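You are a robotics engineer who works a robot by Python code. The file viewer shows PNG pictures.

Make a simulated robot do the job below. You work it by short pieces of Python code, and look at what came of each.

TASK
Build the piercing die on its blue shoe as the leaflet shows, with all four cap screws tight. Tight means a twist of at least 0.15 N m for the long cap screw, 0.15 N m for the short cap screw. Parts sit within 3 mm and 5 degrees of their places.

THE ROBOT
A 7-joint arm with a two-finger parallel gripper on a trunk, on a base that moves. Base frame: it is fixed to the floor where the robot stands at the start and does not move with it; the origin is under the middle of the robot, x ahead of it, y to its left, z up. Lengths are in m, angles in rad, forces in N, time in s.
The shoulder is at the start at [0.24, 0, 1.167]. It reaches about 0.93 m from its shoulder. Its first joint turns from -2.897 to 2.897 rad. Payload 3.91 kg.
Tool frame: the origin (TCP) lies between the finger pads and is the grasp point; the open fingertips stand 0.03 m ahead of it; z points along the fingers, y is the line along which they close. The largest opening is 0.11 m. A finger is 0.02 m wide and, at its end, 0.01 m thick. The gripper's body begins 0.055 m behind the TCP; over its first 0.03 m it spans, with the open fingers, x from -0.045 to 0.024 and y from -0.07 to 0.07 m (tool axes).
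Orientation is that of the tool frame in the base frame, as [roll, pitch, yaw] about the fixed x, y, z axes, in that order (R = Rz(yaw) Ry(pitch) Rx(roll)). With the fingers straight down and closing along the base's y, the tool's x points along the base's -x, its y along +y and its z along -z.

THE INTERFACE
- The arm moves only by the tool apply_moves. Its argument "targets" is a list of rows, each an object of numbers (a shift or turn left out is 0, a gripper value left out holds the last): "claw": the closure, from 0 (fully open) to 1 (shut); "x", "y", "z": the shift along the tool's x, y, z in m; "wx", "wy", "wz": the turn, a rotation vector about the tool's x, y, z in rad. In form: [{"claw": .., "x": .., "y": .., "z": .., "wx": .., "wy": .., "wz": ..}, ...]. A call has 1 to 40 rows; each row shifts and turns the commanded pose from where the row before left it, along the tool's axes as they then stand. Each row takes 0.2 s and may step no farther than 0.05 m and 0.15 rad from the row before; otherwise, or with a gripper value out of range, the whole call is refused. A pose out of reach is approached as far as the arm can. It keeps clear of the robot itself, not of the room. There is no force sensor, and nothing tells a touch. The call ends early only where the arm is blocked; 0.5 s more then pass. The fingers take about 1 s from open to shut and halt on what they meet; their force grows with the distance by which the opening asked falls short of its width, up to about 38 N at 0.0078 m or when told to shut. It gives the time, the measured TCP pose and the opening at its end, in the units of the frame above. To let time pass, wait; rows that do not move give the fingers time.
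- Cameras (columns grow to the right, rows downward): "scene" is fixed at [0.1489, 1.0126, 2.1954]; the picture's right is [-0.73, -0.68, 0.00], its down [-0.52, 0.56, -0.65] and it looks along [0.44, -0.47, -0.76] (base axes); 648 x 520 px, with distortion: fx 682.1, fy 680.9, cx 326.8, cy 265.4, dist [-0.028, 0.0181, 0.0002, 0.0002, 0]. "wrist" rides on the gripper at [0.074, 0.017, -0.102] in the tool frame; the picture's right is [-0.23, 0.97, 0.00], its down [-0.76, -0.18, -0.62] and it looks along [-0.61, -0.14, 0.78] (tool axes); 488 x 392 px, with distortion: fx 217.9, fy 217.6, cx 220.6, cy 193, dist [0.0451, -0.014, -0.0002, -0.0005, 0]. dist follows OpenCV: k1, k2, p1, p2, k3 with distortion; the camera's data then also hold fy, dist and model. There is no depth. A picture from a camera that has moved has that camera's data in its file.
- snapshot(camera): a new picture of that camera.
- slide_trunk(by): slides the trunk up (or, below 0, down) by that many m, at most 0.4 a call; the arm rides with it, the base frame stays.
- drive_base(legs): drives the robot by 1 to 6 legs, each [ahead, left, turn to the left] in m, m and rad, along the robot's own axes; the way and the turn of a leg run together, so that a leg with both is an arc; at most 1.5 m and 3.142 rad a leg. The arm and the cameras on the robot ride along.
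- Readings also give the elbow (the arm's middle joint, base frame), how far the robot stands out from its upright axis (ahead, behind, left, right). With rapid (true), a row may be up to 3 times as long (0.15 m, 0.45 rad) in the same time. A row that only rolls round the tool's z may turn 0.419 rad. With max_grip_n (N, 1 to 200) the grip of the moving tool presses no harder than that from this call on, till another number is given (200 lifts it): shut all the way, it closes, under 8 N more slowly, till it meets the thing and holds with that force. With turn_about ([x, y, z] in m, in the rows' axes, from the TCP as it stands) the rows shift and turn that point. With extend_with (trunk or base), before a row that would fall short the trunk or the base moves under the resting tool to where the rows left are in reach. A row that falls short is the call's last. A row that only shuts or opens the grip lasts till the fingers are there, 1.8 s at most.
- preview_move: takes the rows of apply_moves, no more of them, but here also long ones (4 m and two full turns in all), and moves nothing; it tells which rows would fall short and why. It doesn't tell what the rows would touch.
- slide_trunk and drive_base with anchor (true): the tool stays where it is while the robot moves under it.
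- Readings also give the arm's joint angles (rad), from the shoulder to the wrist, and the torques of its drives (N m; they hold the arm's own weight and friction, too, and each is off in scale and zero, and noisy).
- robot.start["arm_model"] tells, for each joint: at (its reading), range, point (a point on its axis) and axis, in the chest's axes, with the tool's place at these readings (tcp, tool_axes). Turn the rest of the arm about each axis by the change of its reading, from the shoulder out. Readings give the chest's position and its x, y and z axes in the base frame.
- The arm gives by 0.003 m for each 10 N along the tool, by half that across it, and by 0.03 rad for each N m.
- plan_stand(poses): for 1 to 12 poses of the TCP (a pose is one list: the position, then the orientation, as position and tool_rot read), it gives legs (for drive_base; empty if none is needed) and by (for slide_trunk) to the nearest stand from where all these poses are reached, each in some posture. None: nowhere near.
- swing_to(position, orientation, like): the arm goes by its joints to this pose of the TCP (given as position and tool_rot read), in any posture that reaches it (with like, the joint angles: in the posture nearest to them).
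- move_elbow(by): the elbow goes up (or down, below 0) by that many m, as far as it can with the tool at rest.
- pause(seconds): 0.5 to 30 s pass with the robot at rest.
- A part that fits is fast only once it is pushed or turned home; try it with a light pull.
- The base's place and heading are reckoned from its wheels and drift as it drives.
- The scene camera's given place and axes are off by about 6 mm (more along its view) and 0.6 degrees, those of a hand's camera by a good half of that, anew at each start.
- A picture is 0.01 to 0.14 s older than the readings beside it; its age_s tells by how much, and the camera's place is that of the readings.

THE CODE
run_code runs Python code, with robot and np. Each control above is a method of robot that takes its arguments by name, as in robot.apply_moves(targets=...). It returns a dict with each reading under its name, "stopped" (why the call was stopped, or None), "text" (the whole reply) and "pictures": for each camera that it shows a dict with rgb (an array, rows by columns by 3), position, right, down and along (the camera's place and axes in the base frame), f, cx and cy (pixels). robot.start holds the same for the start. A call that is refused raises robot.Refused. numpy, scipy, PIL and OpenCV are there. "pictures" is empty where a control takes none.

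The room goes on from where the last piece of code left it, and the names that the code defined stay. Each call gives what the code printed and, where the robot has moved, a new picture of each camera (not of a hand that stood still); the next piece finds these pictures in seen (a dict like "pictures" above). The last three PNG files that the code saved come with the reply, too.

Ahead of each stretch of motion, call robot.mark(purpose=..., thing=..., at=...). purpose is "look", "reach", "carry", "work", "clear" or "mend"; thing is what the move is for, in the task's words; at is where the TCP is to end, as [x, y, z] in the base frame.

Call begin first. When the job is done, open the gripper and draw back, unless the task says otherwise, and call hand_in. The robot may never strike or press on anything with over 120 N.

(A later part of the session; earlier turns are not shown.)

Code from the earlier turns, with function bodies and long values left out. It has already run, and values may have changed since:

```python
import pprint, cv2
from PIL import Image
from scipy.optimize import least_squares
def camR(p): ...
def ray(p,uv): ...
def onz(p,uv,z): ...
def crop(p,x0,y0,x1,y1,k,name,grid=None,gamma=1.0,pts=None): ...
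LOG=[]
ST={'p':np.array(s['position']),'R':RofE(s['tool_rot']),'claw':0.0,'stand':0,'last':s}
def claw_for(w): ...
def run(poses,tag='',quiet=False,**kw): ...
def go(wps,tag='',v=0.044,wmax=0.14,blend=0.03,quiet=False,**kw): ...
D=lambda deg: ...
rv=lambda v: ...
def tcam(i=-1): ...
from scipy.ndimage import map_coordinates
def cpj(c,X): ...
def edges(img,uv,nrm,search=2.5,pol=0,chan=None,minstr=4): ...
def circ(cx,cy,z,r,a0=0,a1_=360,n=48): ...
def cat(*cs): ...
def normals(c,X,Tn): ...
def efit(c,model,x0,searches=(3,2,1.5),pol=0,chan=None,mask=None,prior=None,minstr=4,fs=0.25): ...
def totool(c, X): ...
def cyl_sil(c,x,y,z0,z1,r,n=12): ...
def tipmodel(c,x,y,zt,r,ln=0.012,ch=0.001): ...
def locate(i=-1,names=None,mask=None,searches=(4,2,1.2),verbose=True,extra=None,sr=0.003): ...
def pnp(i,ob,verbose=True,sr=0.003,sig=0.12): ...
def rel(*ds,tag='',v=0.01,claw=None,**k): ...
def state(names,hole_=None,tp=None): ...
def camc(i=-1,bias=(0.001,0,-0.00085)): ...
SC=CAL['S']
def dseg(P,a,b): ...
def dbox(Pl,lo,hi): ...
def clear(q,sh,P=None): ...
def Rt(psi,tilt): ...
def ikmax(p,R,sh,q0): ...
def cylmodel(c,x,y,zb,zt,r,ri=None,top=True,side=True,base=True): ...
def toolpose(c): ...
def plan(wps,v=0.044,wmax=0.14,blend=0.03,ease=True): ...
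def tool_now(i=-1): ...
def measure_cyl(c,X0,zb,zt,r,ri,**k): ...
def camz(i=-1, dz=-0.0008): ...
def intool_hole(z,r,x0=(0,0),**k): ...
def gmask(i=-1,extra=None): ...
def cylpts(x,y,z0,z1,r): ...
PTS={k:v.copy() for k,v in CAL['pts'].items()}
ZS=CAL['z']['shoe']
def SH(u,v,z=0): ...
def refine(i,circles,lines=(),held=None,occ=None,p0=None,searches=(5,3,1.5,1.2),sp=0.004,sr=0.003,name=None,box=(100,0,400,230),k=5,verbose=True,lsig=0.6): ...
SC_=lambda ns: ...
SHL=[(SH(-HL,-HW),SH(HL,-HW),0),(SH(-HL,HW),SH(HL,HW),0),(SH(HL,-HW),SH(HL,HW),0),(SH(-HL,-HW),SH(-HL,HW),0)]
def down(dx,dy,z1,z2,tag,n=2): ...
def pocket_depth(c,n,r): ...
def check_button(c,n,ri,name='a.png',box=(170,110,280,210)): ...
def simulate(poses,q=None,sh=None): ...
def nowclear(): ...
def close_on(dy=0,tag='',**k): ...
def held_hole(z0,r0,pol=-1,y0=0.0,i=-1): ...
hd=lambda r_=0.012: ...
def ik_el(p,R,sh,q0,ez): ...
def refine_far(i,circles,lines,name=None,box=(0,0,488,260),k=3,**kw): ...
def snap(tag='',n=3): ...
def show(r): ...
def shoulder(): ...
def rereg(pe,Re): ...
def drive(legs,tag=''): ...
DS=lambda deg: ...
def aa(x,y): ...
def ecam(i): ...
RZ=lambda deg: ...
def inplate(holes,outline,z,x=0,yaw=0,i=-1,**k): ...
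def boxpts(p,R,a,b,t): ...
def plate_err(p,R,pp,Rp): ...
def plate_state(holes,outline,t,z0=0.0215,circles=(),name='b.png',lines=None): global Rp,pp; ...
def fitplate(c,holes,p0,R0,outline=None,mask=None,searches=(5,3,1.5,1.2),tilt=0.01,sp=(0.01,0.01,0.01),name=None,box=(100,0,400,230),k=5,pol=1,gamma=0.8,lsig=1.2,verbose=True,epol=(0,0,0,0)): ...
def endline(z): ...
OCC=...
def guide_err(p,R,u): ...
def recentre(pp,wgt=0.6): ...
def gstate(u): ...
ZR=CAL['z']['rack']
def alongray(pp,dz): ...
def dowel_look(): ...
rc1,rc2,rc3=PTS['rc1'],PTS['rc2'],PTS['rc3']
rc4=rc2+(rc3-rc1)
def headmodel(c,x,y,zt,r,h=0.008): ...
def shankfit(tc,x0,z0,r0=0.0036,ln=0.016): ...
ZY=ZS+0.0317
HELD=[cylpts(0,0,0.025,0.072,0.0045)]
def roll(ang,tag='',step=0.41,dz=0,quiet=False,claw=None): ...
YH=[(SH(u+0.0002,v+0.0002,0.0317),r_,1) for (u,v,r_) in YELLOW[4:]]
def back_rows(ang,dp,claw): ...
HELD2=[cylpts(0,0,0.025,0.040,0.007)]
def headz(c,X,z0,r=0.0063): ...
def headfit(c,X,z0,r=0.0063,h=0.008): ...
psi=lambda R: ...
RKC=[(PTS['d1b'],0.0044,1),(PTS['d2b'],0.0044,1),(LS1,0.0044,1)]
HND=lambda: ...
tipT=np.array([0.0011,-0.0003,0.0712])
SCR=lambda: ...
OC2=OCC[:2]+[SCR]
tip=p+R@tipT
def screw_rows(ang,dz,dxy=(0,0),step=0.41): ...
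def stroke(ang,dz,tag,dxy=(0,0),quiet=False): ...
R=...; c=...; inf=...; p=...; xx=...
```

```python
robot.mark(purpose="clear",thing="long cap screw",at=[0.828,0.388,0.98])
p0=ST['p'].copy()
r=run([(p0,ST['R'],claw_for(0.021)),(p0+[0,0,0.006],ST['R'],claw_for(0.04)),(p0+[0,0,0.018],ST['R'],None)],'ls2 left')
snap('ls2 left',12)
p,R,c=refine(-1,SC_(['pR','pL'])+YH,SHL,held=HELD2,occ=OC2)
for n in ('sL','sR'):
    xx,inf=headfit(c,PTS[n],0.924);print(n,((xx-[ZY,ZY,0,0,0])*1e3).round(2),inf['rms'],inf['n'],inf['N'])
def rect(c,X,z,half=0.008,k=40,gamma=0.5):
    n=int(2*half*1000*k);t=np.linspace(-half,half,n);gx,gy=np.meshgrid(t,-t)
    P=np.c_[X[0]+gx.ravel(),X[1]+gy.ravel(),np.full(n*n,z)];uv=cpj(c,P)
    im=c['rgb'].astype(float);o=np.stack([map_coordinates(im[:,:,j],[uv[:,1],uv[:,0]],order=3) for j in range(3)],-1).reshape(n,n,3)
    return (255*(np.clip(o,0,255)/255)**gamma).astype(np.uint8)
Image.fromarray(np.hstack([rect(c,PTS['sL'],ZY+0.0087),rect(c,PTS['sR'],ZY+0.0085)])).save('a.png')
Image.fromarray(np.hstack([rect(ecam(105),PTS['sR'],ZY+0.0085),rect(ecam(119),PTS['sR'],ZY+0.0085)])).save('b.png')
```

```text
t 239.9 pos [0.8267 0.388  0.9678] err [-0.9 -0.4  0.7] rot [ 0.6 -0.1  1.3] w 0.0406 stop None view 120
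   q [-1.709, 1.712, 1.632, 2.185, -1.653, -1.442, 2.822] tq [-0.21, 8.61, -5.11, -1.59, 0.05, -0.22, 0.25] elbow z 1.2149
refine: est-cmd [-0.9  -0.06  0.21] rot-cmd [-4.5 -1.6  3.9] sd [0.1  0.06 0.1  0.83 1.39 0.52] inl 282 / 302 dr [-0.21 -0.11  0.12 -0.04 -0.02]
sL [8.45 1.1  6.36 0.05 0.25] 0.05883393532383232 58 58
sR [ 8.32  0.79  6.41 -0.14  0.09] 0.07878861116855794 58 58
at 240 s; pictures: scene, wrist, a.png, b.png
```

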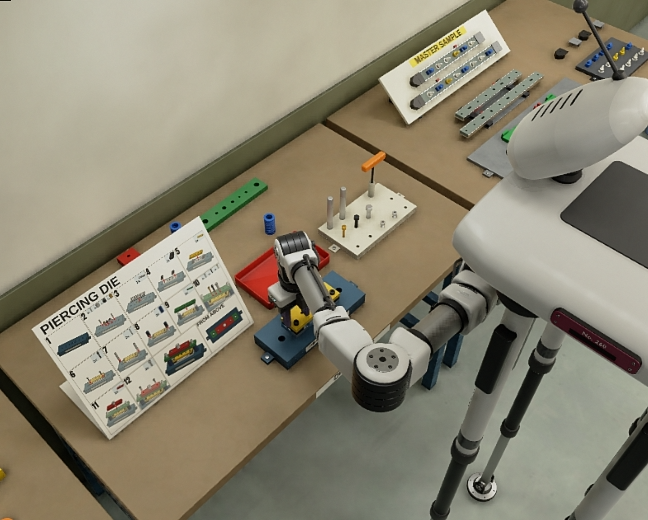

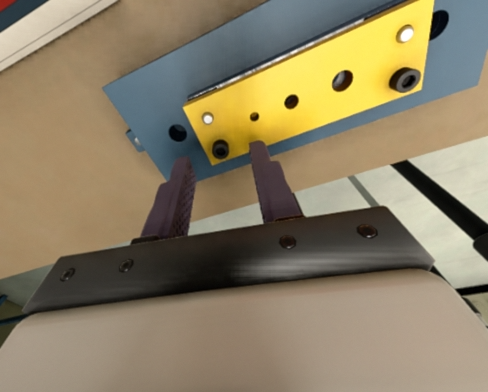

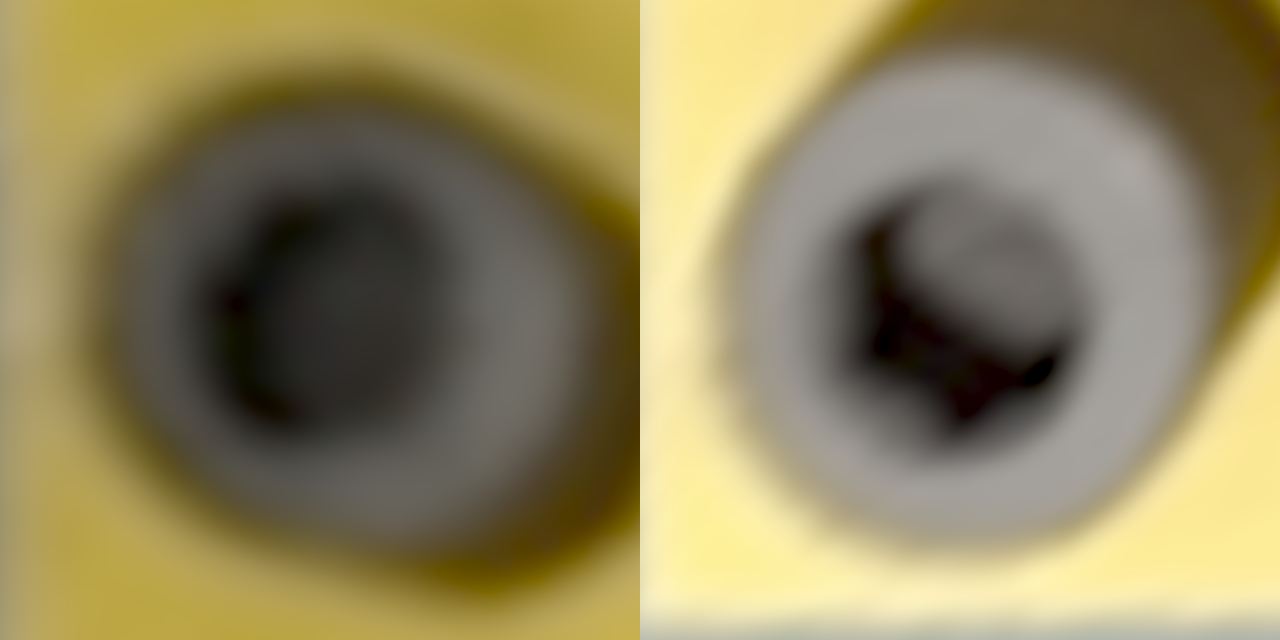

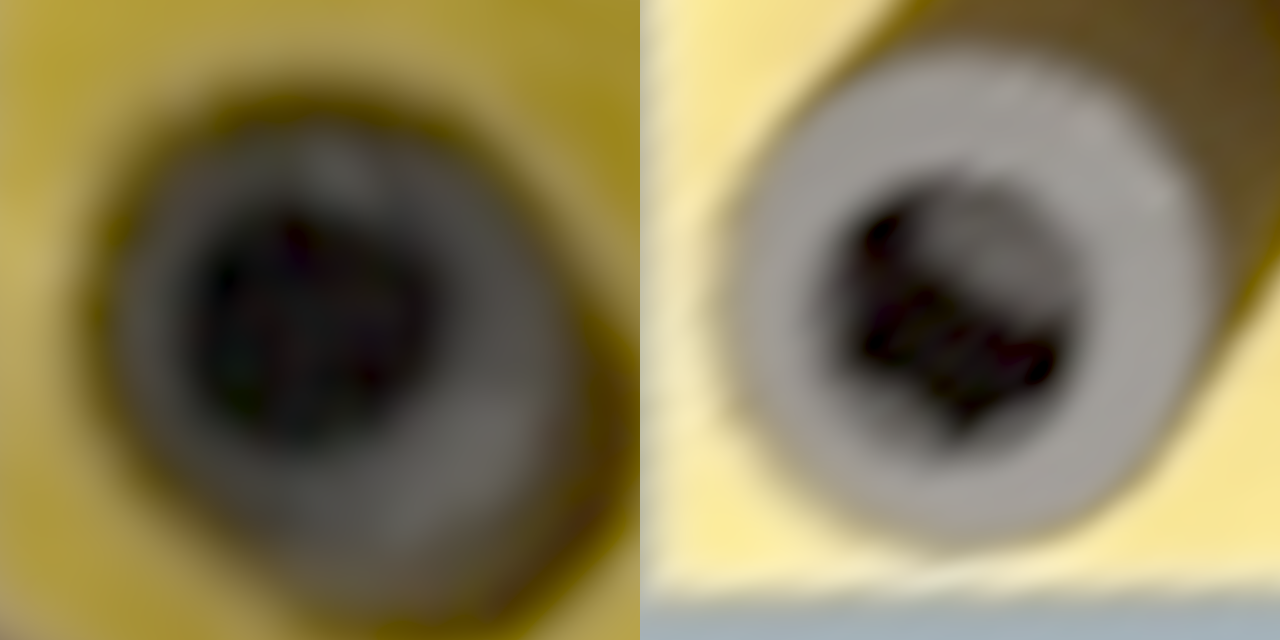

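```python
LS2=np.array([0.964,-0.123,ZR])
RKL2=[(rc2+(rc4-rc2)*0.05,rc2+(rc4-rc2)*0.97,0)]
# pose of views 106,107,108,109 from rack; first measure the true 4th corner in view 106
c6=ecam(106)
k4=onz(c6,(220.7,22.2),ZR);print('corner4',k4,rc4)
rc4m=k4
RKL=[(rc1,rc2,0),(rc2,rc4m,0),(rc1,rc1+(rc3-rc1)*0.5,0),(rc4m,rc3,0)]
SHF=lambda:cylpts(1.014,-0.093,ZR,0.99,0.011)
PIL=[lambda:cylpts(1.0121,0.0782,ZR,0.977,0.009),lambda:cylpts(1.0125,0.028,ZR,0.977,0.009)]
for i in (106,107,108,109):
    p,R,c=refine(i,RKC+([(LS2,0.0044,1)] if i==109 else []),RKL,occ=[HND,SHF]+PIL,p0=LOG[i]['cp']+[0.0008,-0.002,0.001],held=HELD if i==109 else None)
    print(i,p)
    xx,inf=efit(c,lambda y:circ(y[0],y[1],0.917,y[2],-200,90,40),[1.014,-0.093,0.0095],searches=(3,2,1.5));print('  holder top',xx,inf['rms'],inf['n'])
    a=np.degrees(np.arctan2(c['position'][1]+0.093,c['position'][0]-1.014))
    xx,inf=efit(c,lambda y:circ(y[0],y[1],ZR,y[2],a-80,a+80,30),[1.014,-0.093,0.0095],searches=(3,2,1.5));print('  holder base',xx,inf['rms'],inf['n'],a)
c=ecam(107)
# unroll the shaft: lateral coordinate vs height
o=np.array(c['position']);K=np.array([1.014,-0.093]);e=(o[:2]-K)/np.linalg.norm(o[:2]-K);l=np.array([-e[1],e[0]])
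ss=np.linspace(-0.008,0.008,400);zz=np.linspace(0.985,0.91,750)
G=np.array([[*(K+l*s),z] for z in zz for s in ss]);uv=cpj(c,G);im=c['rgb'].astype(float)
o_=np.stack([map_coordinates(im[:,:,j],[uv[:,1],uv[:,0]],order=3) for j in range(3)],-1).reshape(750,400,3)
Image.fromarray((255*(np.clip(o_,0,255)/255)**0.5).astype(np.uint8)).save('a.png')
for z in (0.93,0.945,0.96):
    k=np.argmin(abs(zz-z));pr=o_[k-30:k+30].mean((0,2));g=np.gradient(pr);m=(ss>-0.002)&(ss<0.002)
    print(z,ss[g.argmin()],ss[g.argmax()],'dark',ss[m][pr[m].argmin()])
print(np.degrees(np.arctan2(e[1],e[0])),l)
```

```text
corner4 [ 1.0345 -0.1473  0.8689] [ 1.0343 -0.1466  0.8689]
refine: est-cmd [ 1.64 -3.86  2.07] rot-cmd [2.  3.6 5.7] sd [0.37 0.2  0.34 1.45 2.92 0.86] inl 282 / 282 dr [-0.34 -0.44 -0.21]
106 [ 0.9643 -0.125   0.9871]
  holder top [ 1.0133 -0.092   0.0094] 0.23001837707436504 25
  holder base [ 1.0138 -0.0923  0.0091] 0.13344415817387384 23 -66.1392431277846
refine: est-cmd [ 0.74 -2.06  0.17] rot-cmd [1.9 4.2 6.1] sd [0.2  0.18 0.26 2.99 3.01 1.43] inl 113 / 113 dr [ 0.    0.   -0.14]
107 [ 0.9634 -0.1213  0.9237]
  holder top [ 1.0139 -0.0918  0.0089] 0.1583581076338798 27
  holder base [ 1.0139 -0.0924  0.0089] 0.1478452190251681 28 -65.40057074681643
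refine: est-cmd [ 0.52 -1.73  1.4 ] rot-cmd [2.  3.9 4.1] sd [0.21 0.22 1.27 3.   2.99 1.75] inl 76 / 77 dr [0. 0. 0.]
108 [ 0.9631 -0.1228  0.9249]
  holder top [ 1.0137 -0.0916  0.0091] 0.13806147863343046 26
  holder base [ 1.0137 -0.092   0.0091] 0.1716488184938742 26 -66.49110035821695
refine: est-cmd [ 0.7  -2.36  1.84] rot-cmd [1.4 2.8 5.4] sd [0.36 0.22 0.39 1.73 3.03 0.71] inl 279 / 279 dr [-0.44 -0.4   0.   -0.16]
109 [ 0.9632 -0.1235  0.9903]
  holder top [ 1.0138 -0.0923  0.0089] 0.1870902108934516 21
  holder base [ 1.0129 -0.0919  0.0098] 0.13267445462362726 24 -66.58479432877253
0.93 -0.0025463659147869676 0.003268170426065163 dark 0.0006215538847117799
0.945 -0.0025864661654135344 0.003308270676691729 dark 0.0005814536340852123
0.96 -2.0050125313282943e-05 0.003308270676691729 dark 0.0006215538847117799
-65.40057074681643 [0.9092 0.4163]
at 240 s; pictures: a.png
```

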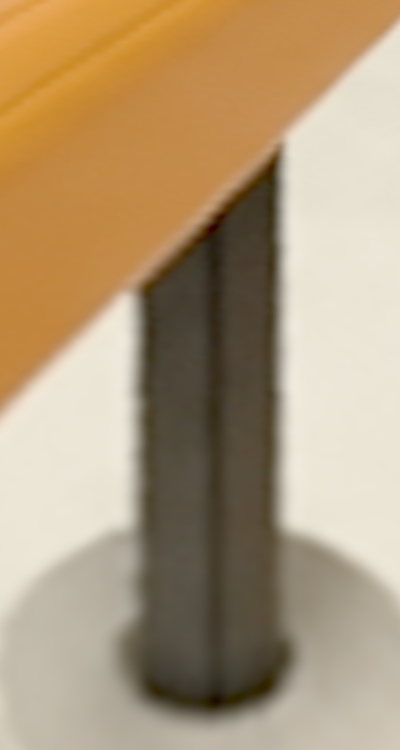

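```python
tc=tcam(121);w=LOG[121]['w']
pts=np.array([(x,-w/2,z) for x in (0.01,0,-0.01) for z in (0.03,0.02,0.01,0,-0.01,-0.02,-0.03)])
crop(tc,130,140,230,250,9,'a.png',10,gamma=0.5,pts=cpj(tc,pts))
# handle fit (rounded box) from views 106,107,109
def rbox_sil(c,ctr,yaw,hx,hy,hz,rr,n=72):
    Rz=rv([0,0,yaw]);C=np.array([ctr+Rz@np.array([sx*(hx-rr),sy*(hy-rr),sz*(hz-rr)]) for sx in (-1,1) for sy in (-1,1) for sz in (-1,1)])
    o=np.array(c['position']);P=[]
    for q in C:
        d=q-o;L=np.linalg.norm(d);d/=L;a=np.cross(d,[1,0.1,0.2]);a/=np.linalg.norm(a);b=np.cross(d,a);t=np.linspace(0,2*np.pi,24,endpoint=False)
        P.append(q+rr*(np.outer(np.cos(t),a)+np.outer(np.sin(t),b)))
    P=np.vstack(P);Q=(P-o)@camR(c);Q=Q[:,:2]/Q[:,2:]
    from scipy.spatial import ConvexHull
    h=ConvexHull(Q);return h.equations
def orange_pts(i):
    im=LOG[i]['pic']['rgb'].astype(float);s=(im[...,0]-im[...,2])/(im[...,0]+1);m=((s>0.45)&(im[...,1]>0.3*im[...,0])&(im[...,1]<0.72*im[...,0])).astype(np.uint8)
    m=cv2.morphologyEx(m,cv2.MORPH_OPEN,np.ones((5,5),np.uint8));cs,_=cv2.findContours(m,cv2.RETR_EXTERNAL,cv2.CHAIN_APPROX_NONE);cn=max(cs,key=cv2.contourArea)[:,0,:].astype(float)
    from scipy.ndimage import gaussian_filter1d as gf
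    cs_=np.c_[gf(cn[:,0],2,mode='wrap'),gf(cn[:,1],2,mode='wrap')];t=np.roll(cs_,-1,0)-np.roll(cs_,1,0);t/=np.linalg.norm(t,axis=1,keepdims=True);nr=np.c_[-t[:,1],t[:,0]]
    E,st,ok=edges(im,cs_,nr,2.5);return E[ok&(E[:,0]>5)]
OB=[]
for i in (106,107,109):
    c=ecam(i);E=orange_pts(i);d=ray(c,E)@camR(c);OB.append((c,d[:,:2]/d[:,2:]))
def f(x):
    out=[]
    for c,Q in OB:
        eq=rbox_sil(c,x[:3],x[3],*x[4:]);out.append((Q@eq[:,:2].T+eq[:,2]).max(1)*218)
    return np.concatenate(out)
so=least_squares(f,[1.0138,-0.0923,0.9945,0,0.0088,0.04,0.0085,0.003],loss='cauchy',f_scale=0.4,x_scale=1e-3);print(so.x,np.median(abs(so.fun)))
HB=so.x
```

```text
[ 1.0139 -0.0927  0.993   0.0104  0.0088  0.0418  0.0102  0.0047] 0.14399328577846238
at 240 s; pictures: a.png
```

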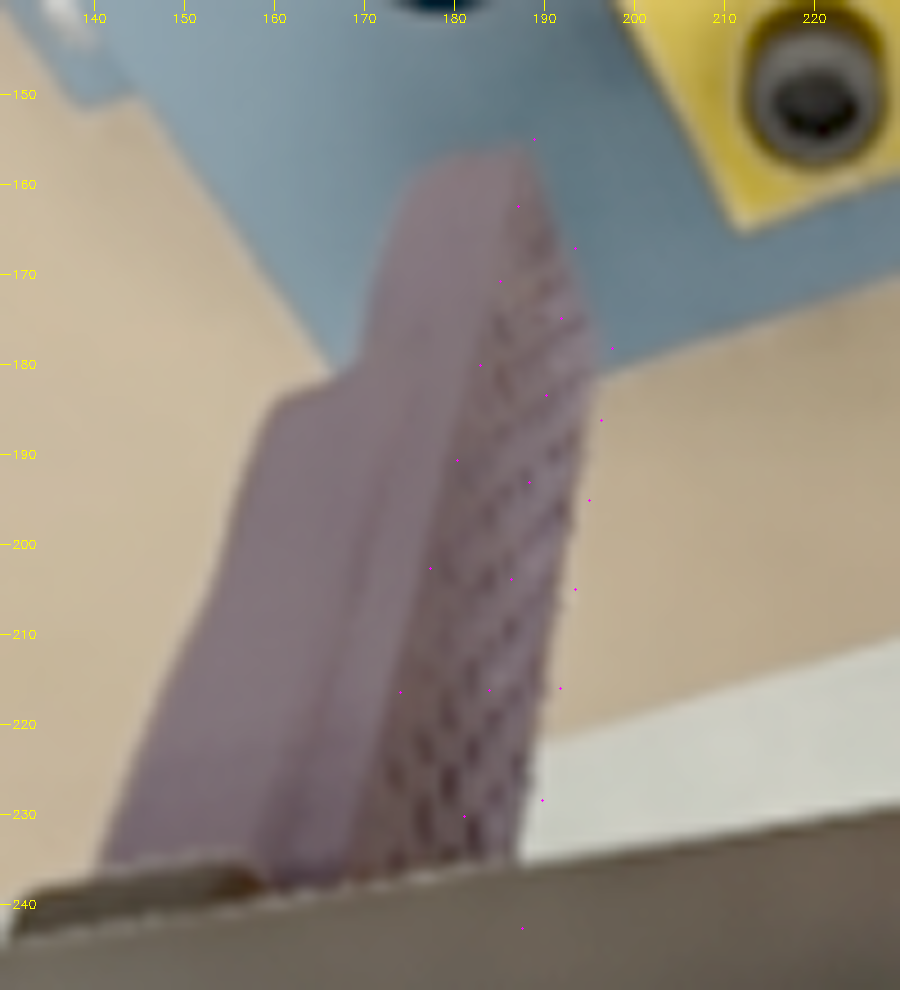

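```python
def hexang(c,X,z,rs=(0.0026,0.0029,0.0032),verbose=True):
    t=np.radians(np.arange(0,360,3));im=np.log(c['rgb'].astype(float).mean(2)+12);out=[]
    for r_ in rs:
        uv=cpj(c,np.c_[X[0]+r_*np.cos(t),X[1]+r_*np.sin(t),np.full(len(t),z)]);v=map_coordinates(im,[uv[:,1],uv[:,0]],order=3)
        H=[(-(v-v.mean())*np.exp(1j*k*t)).mean() for k in (5,6,7)]
        out.append((round(np.degrees(np.angle(H[1]))/6%60,1),[round(abs(h)*100,1) for h in H]))
    return out
for i,n in ((105,'sR'),(119,'sR'),(120,'sR'),(121,'sR'),(120,'sL'),(121,'sL')):
    if 'pe' not in LOG[i]: LOG[i]['pe'],LOG[i]['Re']=LOG[121]['pe'],LOG[121]['Re']
    c=ecam(i);xx,inf=headfit(c,PTS[n],0.924);X=PTS[n][:2]+xx[3:5]
    print(i,n,hexang(c,X,xx[0]-0.0002))
for zc in (0,-0.012,-0.018):
    eq=rbox_sil(tcam(),np.array([0,0,zc]),0,0.0418,0.0088,0.0102,0.0047);tc=tcam()
    for X in ((0,0,zc+0.124),(0,-0.003,zc+0.124),(0,0,zc+0.11),(0,-0.006,zc+0.128)):
        q=(np.array(X)-tc['position'])@camR(tc);q=q[:2]/q[2];print(zc,X,'px outside',((eq[:,:2]@q+eq[:,2]).max()*218).round(1))
```

```text
105 sR [(np.float64(40.7), [np.float64(1.5), np.float64(1.1), np.float64(0.7)]), (np.float64(41.1), [np.float64(1.3), np.float64(1.3), np.float64(1.0)]), (np.float64(43.2), [np.float64(1.1), np.float64(1.2), np.float64(1.2)])]
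119 sR [(np.float64(24.5), [np.float64(5.8), np.float64(6.1), np.float64(2.4)]), (np.float64(25.8), [np.float64(6.0), np.float64(8.3), np.float64(4.9)]), (np.float64(26.7), [np.float64(3.9), np.float64(6.6), np.float64(5.6)])]
120 sR [(np.float64(27.0), [np.float64(5.6), np.float64(8.5), np.float64(2.6)]), (np.float64(27.3), [np.float64(7.2), np.float64(9.0), np.float64(2.6)]), (np.float64(27.4), [np.float64(4.3), np.float64(6.1), np.float64(3.2)])]
121 sR [(np.float64(26.7), [np.float64(5.0), np.float64(8.9), np.float64(3.0)]), (np.float64(27.1), [np.float64(7.1), np.float64(9.6), np.float64(3.0)]), (np.float64(27.4), [np.float64(4.4), np.float64(6.1), np.float64(3.4)])]
120 sL [(np.float64(54.4), [np.float64(1.3), np.float64(1.7), np.float64(0.4)]), (np.float64(56.0), [np.float64(1.8), np.float64(2.4), np.float64(0.5)]), (np.float64(56.9), [np.float64(1.7), np.float64(2.6), np.float64(0.8)])]
121 sL [(np.float64(54.8), [np.float64(1.9), np.float64(1.4), np.float64(0.4)]), (np.float64(56.8), [np.float64(1.9), np.float64(2.2), np.float64(0.6)]), (np.float64(57.3), [np.float64(1.6), np.float64(2.5), np.float64(0.9)])]
0 (0, 0, 0.124) px outside 2.8
0 (0, -0.003, 0.124) px outside 0.3
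0 (0, 0, 0.11) px outside 0.8
0 (0, -0.006, 0.128) px outside -1.0
-0.012 (0, 0, 0.112) px outside 6.4
-0.012 (0, -0.003, 0.112) px outside 4.1
-0.012 (0, 0, 0.098) px outside 2.8
-0.012 (0, -0.006, 0.116) px outside 3.3
-0.018 (0, 0, 0.106) px outside 8.8
-0.018 (0, -0.003, 0.106) px outside 6.7
-0.018 (0, 0, 0.092) px outside 4.6
-0.018 (0, -0.006, 0.11) px outside 6.2
at 240 s; pictures: none, as the robot has not moved
```

```python
KEY=np.array([1.0139,-0.0927,0.993]);HEX={'sR':26.5,'sL':56.0}
robot.mark(purpose="reach",thing="hex key",at=[1.0139,-0.0927,0.981])
tg=np.array([1.0131,-0.0902,1.04])
wps=[(np.array([0.84,0.35,1.03]),D(0),None),(np.array([0.99,-0.04,1.065]),D(85),None),(tg+[0,0,0.015],D(90.6),None),(tg,D(90.6),None)]
q=simulate(plan(wps))
r=go(wps,'key hover')
p,R,c=refine(-1,RKC+[(LS2,0.0044,1)],RKL,occ=[HND,SHF]+PIL,name='a.png',box=(0,0,488,260),k=3);print(p)
```

```text
sim q [-0.28  1.97  1.81  1.52 -1.99 -1.37  0.42] elbow [0.836 0.22  1.302] min clear [0.325 0.308 0.228 0.208 0.153 0.121] err 0.0
t 243.3 pos [ 1.0147 -0.0897  1.0397] err [ 1.6  0.5 -0.3] rot [-2.1  5.6  3.4] w 0.0406 stop None view 122
   q [-0.307, 1.833, 1.655, 1.51, -1.843, -1.506, 0.374] tq [-0.57, 11.82, -5.74, -2.63, 0.21, -0.12, 0.23] elbow z 1.2626
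refine: est-cmd [3.29 0.11 1.78] rot-cmd [-0.5  4.9  3.8] sd [0.5  0.67 0.63 3.13 2.86 1.67] inl 170 / 171 dr [ 0.    0.   -0.31 -0.23]
[ 1.0164 -0.0901  1.0418]
at 243 s; pictures: scene, wrist, a.png
```

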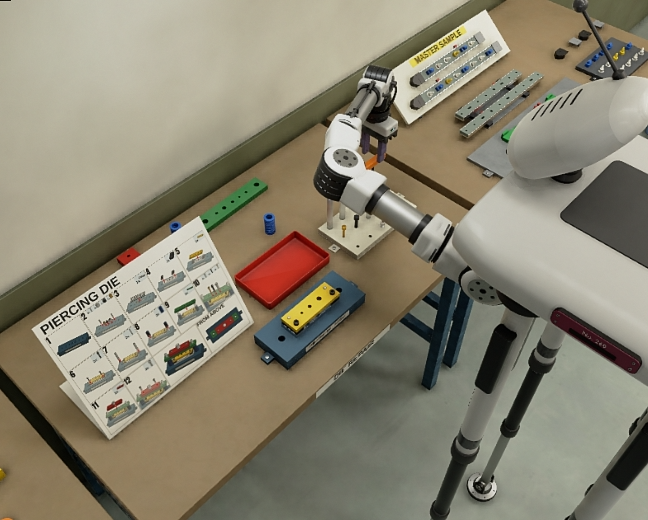

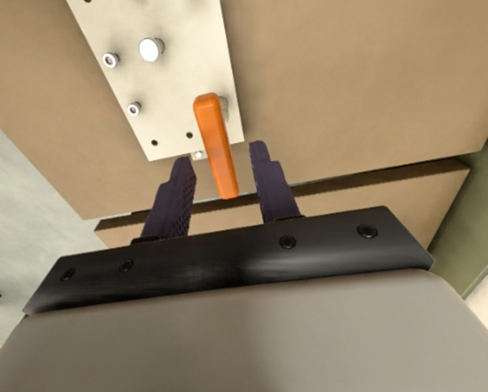

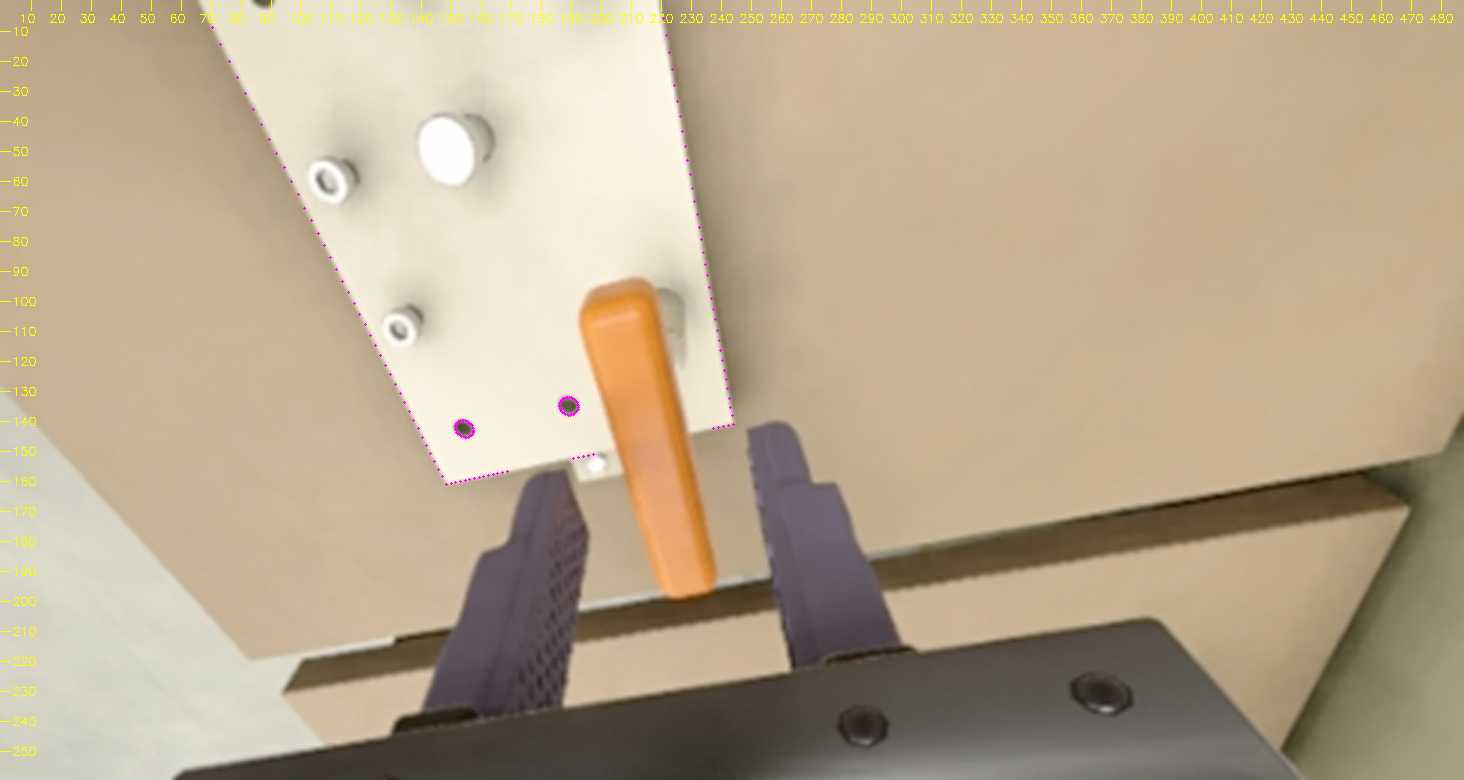

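```python
def qof(c,E): d=ray(c,E)@camR(c);return d[:,:2]/d[:,2:]
OB.append((ecam(122),qof(ecam(122),orange_pts(122))))
so=least_squares(f,HB,loss='cauchy',f_scale=0.4,x_scale=1e-3);print(so.x,np.median(abs(so.fun)));HB=so.x
def handle_tool(i,x0,maskf=None):
    tc=tcam(i);E=orange_pts(i)
    if maskf is not None: E=E[maskf(E)]
    Q=qof(tc,E)
    def g(x):
        eq=rbox_sil(tc,x[:3],x[3]+np.pi/2,*HB[4:]);return (Q@eq[:,:2].T+eq[:,2]).max(1)*218
    so=least_squares(g,x0,loss='cauchy',f_scale=0.4,x_scale=1e-3);print('handle in tool',so.x,'med',np.median(abs(so.fun)).round(2),len(E));return so.x
h=handle_tool(122,[0,0,0.048,0])
print('world',p+R@h[:3])
dw=R@np.array([h[0],h[1]+0.0003,0]);print(dw)
p0=ST['p'].copy();dz=h[2]+0.013
r=run([(p0+[dw[0],dw[1],-0.02],ST['R'],None),(p0+[dw[0],dw[1],-0.046],ST['R'],None),(p0+[dw[0],dw[1],-dz],ST['R'],None)],'key grasp')
h=handle_tool(-1,[0,0,-0.013,0],gmask(-1))
crop(tcam(),130,60,330,250,5,'a.png',10,gamma=0.7)
```

```text
[ 1.0139 -0.0926  0.993   0.0099  0.0088  0.0418  0.0102  0.0047] 0.1591687095856938
handle in tool [-0.0025 -0.0026  0.0505  0.0102] med 0.47 316
world [ 1.0136 -0.0926  0.9913]
[-0.0022 -0.0025  0.    ]
t 244.4 pos [ 1.0107 -0.0921  0.9776] err [-0.2  0.6  1.1] rot [-5.   3.5  0.4] w 0.0406 stop None view 123
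   q [-0.3, 1.763, 1.731, 1.546, -1.772, -1.417, 0.346] tq [-0.91, 11.94, -5.52, -2.07, 0.18, -0.09, 0.2] elbow z 1.2293
handle in tool [ 0.0004  0.0017 -0.015   0.0034] med 0.17 194
at 244 s; pictures: scene, wrist, a.png
```

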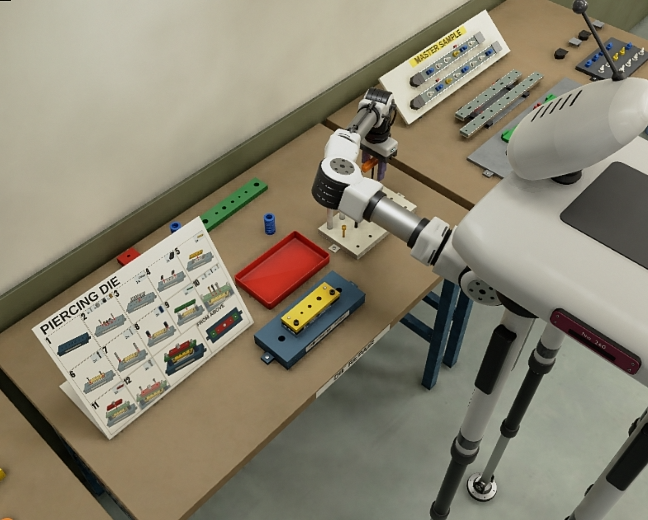

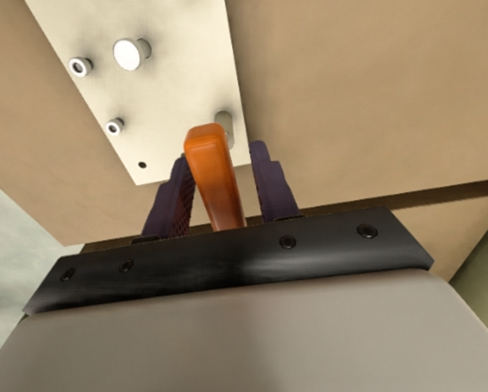

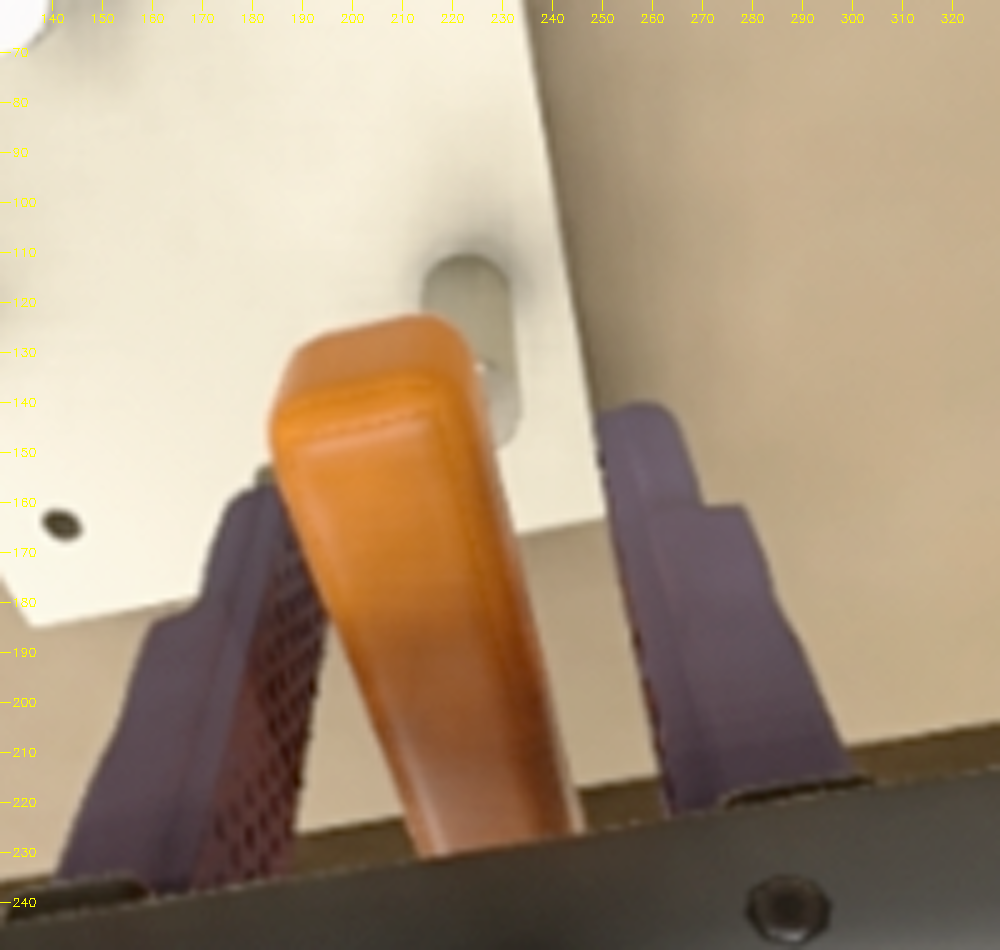

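```python
r=close_on(0.0019,'key closed')
assert 0.013<r['gripper_width']<0.02
p,R,c=refine(-1,RKC+[(LS2,0.0044,1)],RKL,occ=[HND,SHF]+PIL);print(p)
KEYPOSE=(p.copy(),R.copy(),ST['p'].copy(),ST['R'].copy())
h=handle_tool(-1,[0,0,-0.015,0],gmask(-1))
robot.mark(purpose="carry",thing="hex key",at=[0.8285,0.2659,1.03])
pp=ST['p'].copy()
r=go([(pp+[0,0,0.02],None,None),(pp+[0,0,0.075],None,None)],'key lifted',v=0.03)
h=handle_tool(-1,[0,0,-0.015,0],gmask(-1))
crop(tcam(),190,90,260,160,13,'a.png',10,gamma=0.7)
```

```text
t 245.2 pos [ 1.0128 -0.0929  0.9778] err [ 0.  -0.2  1.3] rot [-5.   3.5 -0.6] w 0.0173 stop None view 124
   q [-0.298, 1.761, 1.731, 1.538, -1.772, -1.419, 0.351] tq [0.06, 12.03, -5.45, -2.58, 0.15, -0.15, 0.17] elbow z 1.2302
refine: est-cmd [1.94 0.67 1.04] rot-cmd [-3.2  3.9  6.4] sd [0.38 0.77 0.54 3.53 2.99 2.87] inl 118 / 118 dr [-0.    0.   -0.24  0.  ]
[ 1.0147 -0.092   0.9776]
handle in tool [ 0.0001  0.0005 -0.0155 -0.0104] med 0.29 123
t 246.5 pos [ 1.0137 -0.0905  1.0524] err [0.9 2.2 0.9] rot [-5.   2.5  0.4] w 0.0173 stop None view 125
   q [-0.307, 1.848, 1.641, 1.51, -1.855, -1.52, 0.374] tq [0.52, 11.7, -5.79, -3.14, 0.08, -0.23, 0.28] elbow z 1.2693
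handle in tool [ 0.0015 -0.0049 -0.0176  0.1638] med 0.56 115
at 247 s; pictures: scene, wrist, a.png
```

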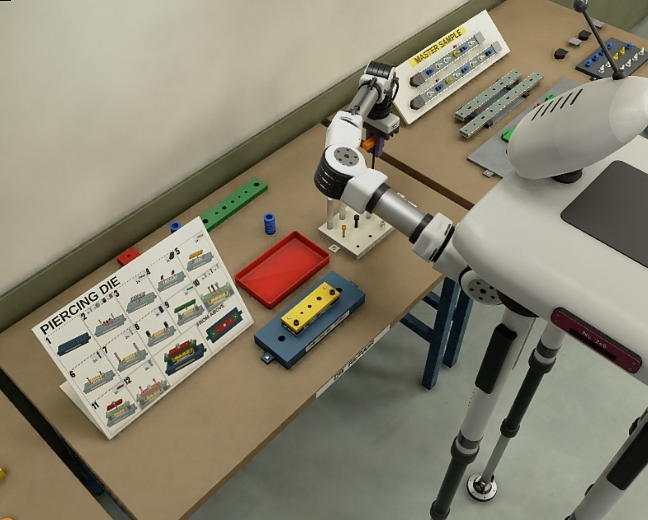

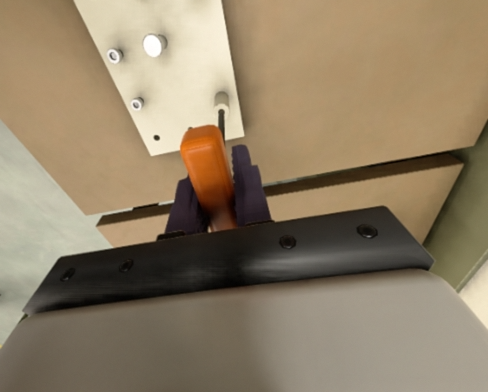

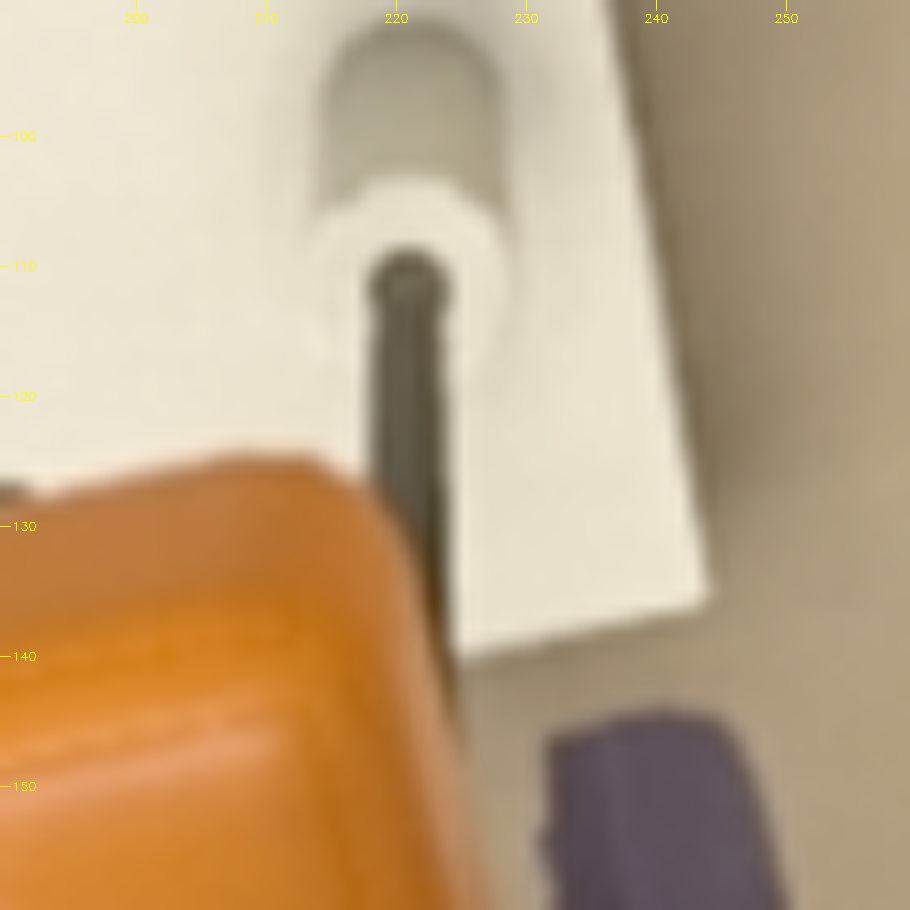

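```python
tc=tcam()
for z in (0.109,0.115,0.1226,0.128,0.1355): print(z,cpj(tc,np.array([[0.0,0,z],[0.0028,0.0007,z]])).round(1).tolist())
ims=[robot.snapshot(camera='scene')['pictures']['scene']['rgb'].astype(float) for i in range(5)];sc=dict(SC);sc['rgb']=np.mean(ims,0).astype(np.uint8)
pts=cpj(sc,np.array([(1.0145,-0.091,z) for z in (0.917,0.93,0.943,0.956)]));print(pts)
crop(sc,350,135,400,200,14,'b.png',10,gamma=0.7,pts=pts+[4,0])
```

```text
0.109 [[221.1, 120.3], [221.2, 117.3]]
0.115 [[221.1, 118.1], [221.2, 115.2]]
0.1226 [[221.2, 115.4], [221.2, 112.6]]
0.128 [[221.2, 113.6], [221.2, 110.8]]
0.1355 [[221.2, 111.2], [221.2, 108.5]]
[[371.0392 182.3948]
 [371.2969 178.8854]
 [371.5572 175.3391]
 [371.8202 171.7554]]
at 247 s; pictures: b.png
```

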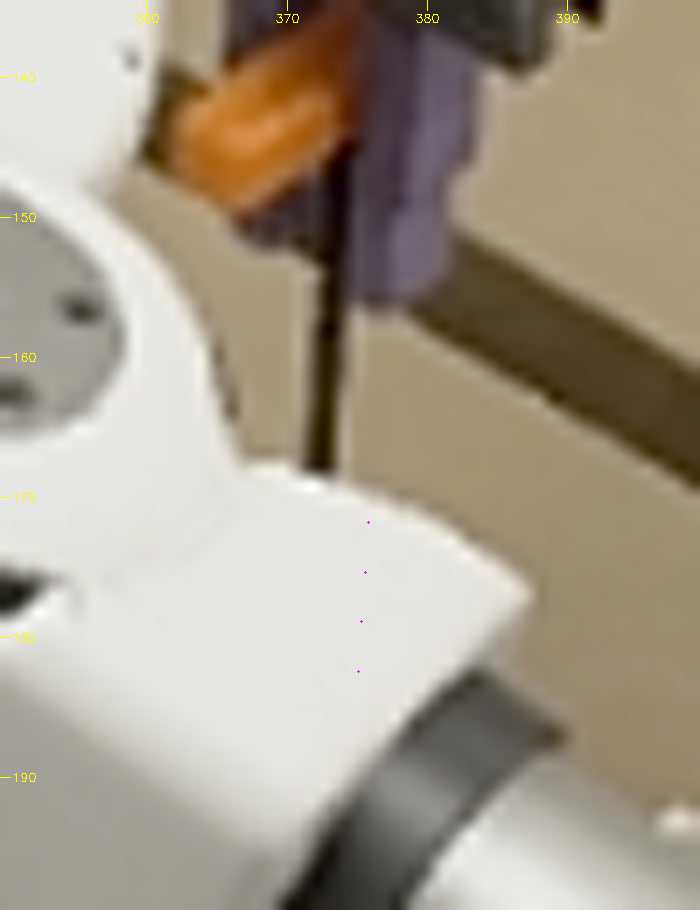

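```python
tg=np.array([*PTS['sR'][:2],1.068])
wps=[(pp+[-0.004,0.004,0.095],D(95),None),(np.array([0.91,0.06,1.085]),D(195),None),(tg+[0.004,-0.01,0.01],D(292),None),(tg,D(296.5),None)]
q=simulate(plan(wps,wmax=0.148))
assert q[6]>-2.9
r=go(wps,'key over sR',wmax=0.148)
HK=[np.array([(x,y,z) for x in (-0.043,0.043) for y in (-0.0095,0.0095) for z in (-0.027,-0.004)]),cylpts(0,0,0,0.124,0.0035)]
OCC.append(lambda:cylpts(*PTS['sL'][:2],ZY,ZY+0.009,0.0066));OC2=OCC[:2]+OCC[-2:]
p,R,c=refine(-1,SC_(['pR']),SHL,held=HK,name='a.png',box=(100,0,400,230),k=4);print(p)
crop(tcam(),195,85,250,140,16,'b.png',10,gamma=0.6)
```

```text
sim q [-1.58  2.16  1.49  2.31 -2.08 -1.24 -2.7 ] elbow [0.539 0.457 1.374] min clear [0.295 0.282 0.305 0.285 0.214 0.28 ] err 0.0
t 252.2 pos [0.8291 0.2658 1.0717] err [ 0.6 -0.1  3.7] rot [-0.7  5.9  2.9] w 0.0173 stop None view 126
   q [-1.541, 1.937, 1.391, 2.306, -1.963, -1.459, -2.81] tq [-1.21, 7.21, -4.45, -3.45, 0.19, -0.15, 0.24] elbow z 1.3047
refine: est-cmd [ 0.21 -1.73  2.96] rot-cmd [-1.5  6.1  6.4] sd [0.57 0.58 0.75 3.08 2.95 1.98] inl 172 / 178 dr [-0.01]
[0.8287 0.2641 1.071 ]
at 252 s; pictures: scene, wrist, a.png, b.png
```

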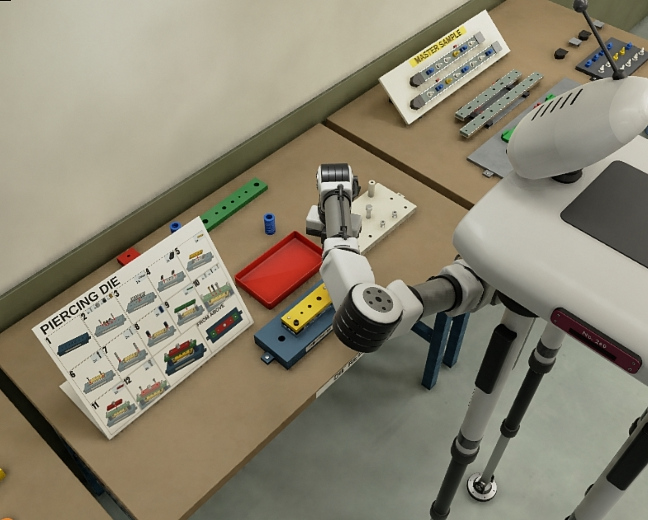

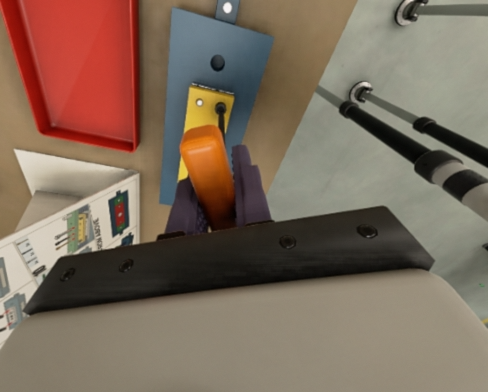

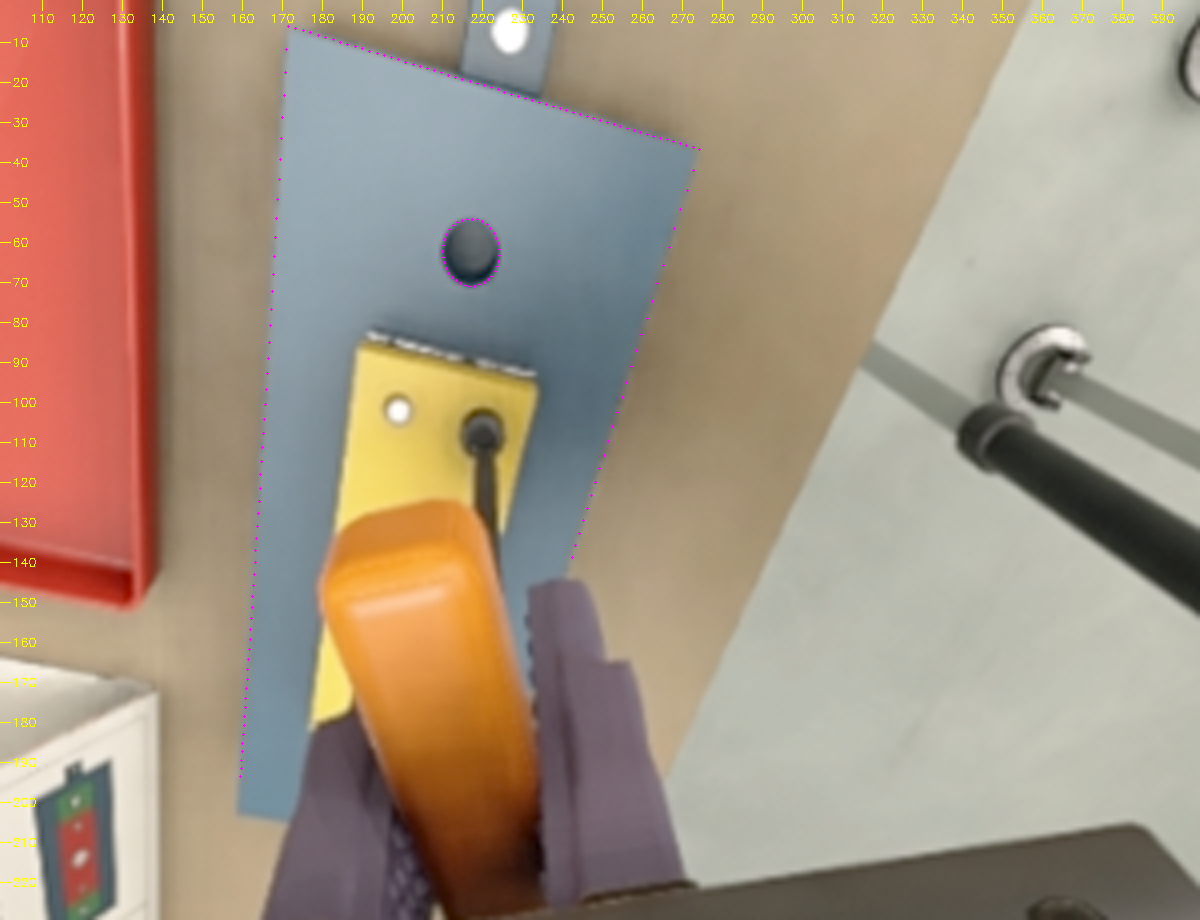

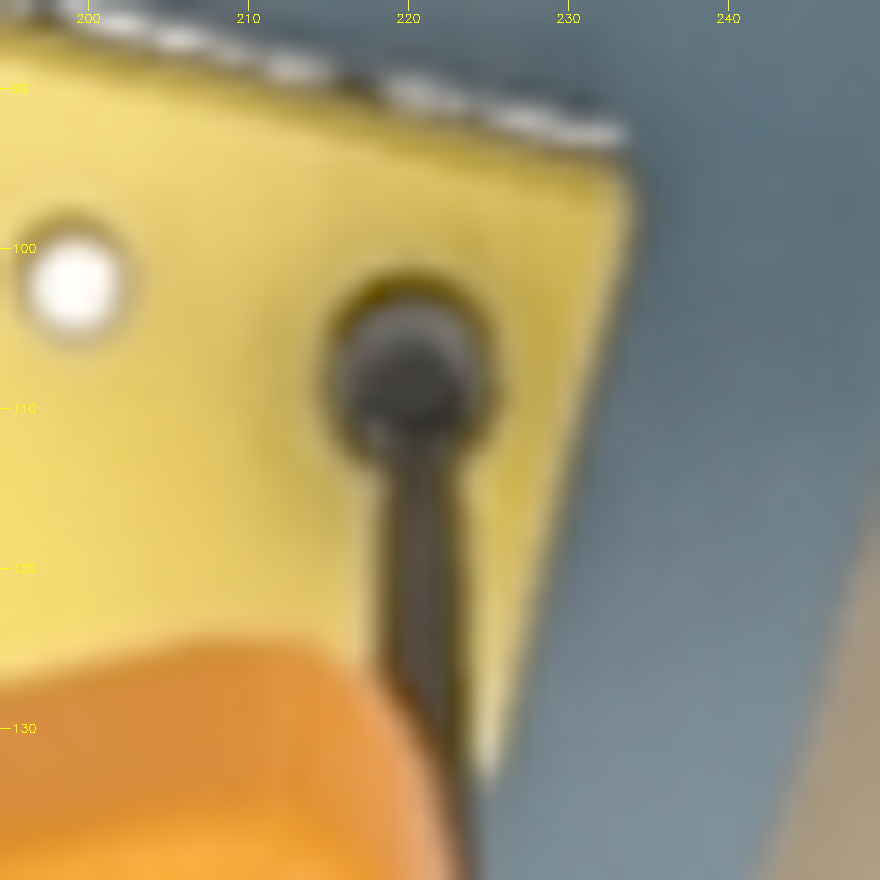

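```python
snap('key over sR',10)
for i in (123,124):
    t_=tcam(i)
    for z in (0.1087,):
        xx,inf=efit(t_,lambda y:circ(y[0],y[1],z,y[2],-60,90,30),[0,0,0.0091],searches=(3,2,1.5));print(i,'holder base in tool',xx,inf['rms'],inf['n'])
pk,Rk=KEYPOSE[:2];print('vertical in tool',Rk.T@[0,0,-1],LOG[124]['R'].T@[0,0,-1])
# handle edges in the three views
def hedge(i):
    im=LOG[i]['pic']['rgb'];out=[]
    for (a,b,n_) in (((192,128),(210,124.8),(-0.17,-1)),((181,147),(181,143),(-1,0)),((219,128),(220.5,131),(0.8,-0.6))):
        uv=np.linspace(a,b,12);nr=np.tile(np.array(n_)/np.linalg.norm(n_),(12,1));E,st,ok=edges(im,uv,nr,3);out.append(np.median(((E-uv)*nr).sum(1)[ok]).round(2))
    return out
for i in (124,125,126,127): print(i,hedge(i))
def shaft_y(i,x0=0,z0=0.092,z1=0.112):
    t_=tcam(i)
    xx,inf=efit(t_,lambda y:cat(*cyl_sil(t_,x0,y[0],z0,z1,y[1],12)[0]),[0,0.003],searches=(2.5,1.5));return xx,inf['rms'],inf['n']
for i in (125,126,127): print(i,shaft_y(i))
Image.fromarray(np.hstack([cv2.resize((255*(LOG[i]['pic']['rgb'][100:160,175:235]/255.)**0.6).astype(np.uint8),None,fx=8,fy=8,interpolation=cv2.INTER_CUBIC) for i in (124,125,127)])).save('a.png')
crop(tcam(127),208,98,234,124,36,'b.png',5,gamma=0.45)
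```

```text
123 holder base in tool [0.0002 0.0016 0.0092] 0.11575720418163273 30
124 holder base in tool [-0.     -0.0003  0.0091] 0.1402544275894438 30
vertical in tool [0.0031 0.0039 1.    ] [0.005  0.0036 1.    ]
124 [np.float64(0.57), np.float64(1.2), np.float64(-0.51)]
125 [np.float64(0.67), np.float64(1.21), np.float64(-0.07)]
126 [np.float64(0.62), np.float64(1.71), np.float64(-0.08)]
127 [np.float64(0.63), np.float64(1.71), np.float64(-0.07)]
125 (array([-0.0002,  0.003 ]), 0.08362087292385106, 23)
126 (array([-0.0002,  0.003 ]), 0.06633348839538031, 23)
127 (array([-0.0002,  0.003 ]), 0.07010557803129852, 23)
at 252 s; pictures: a.png, b.png
```

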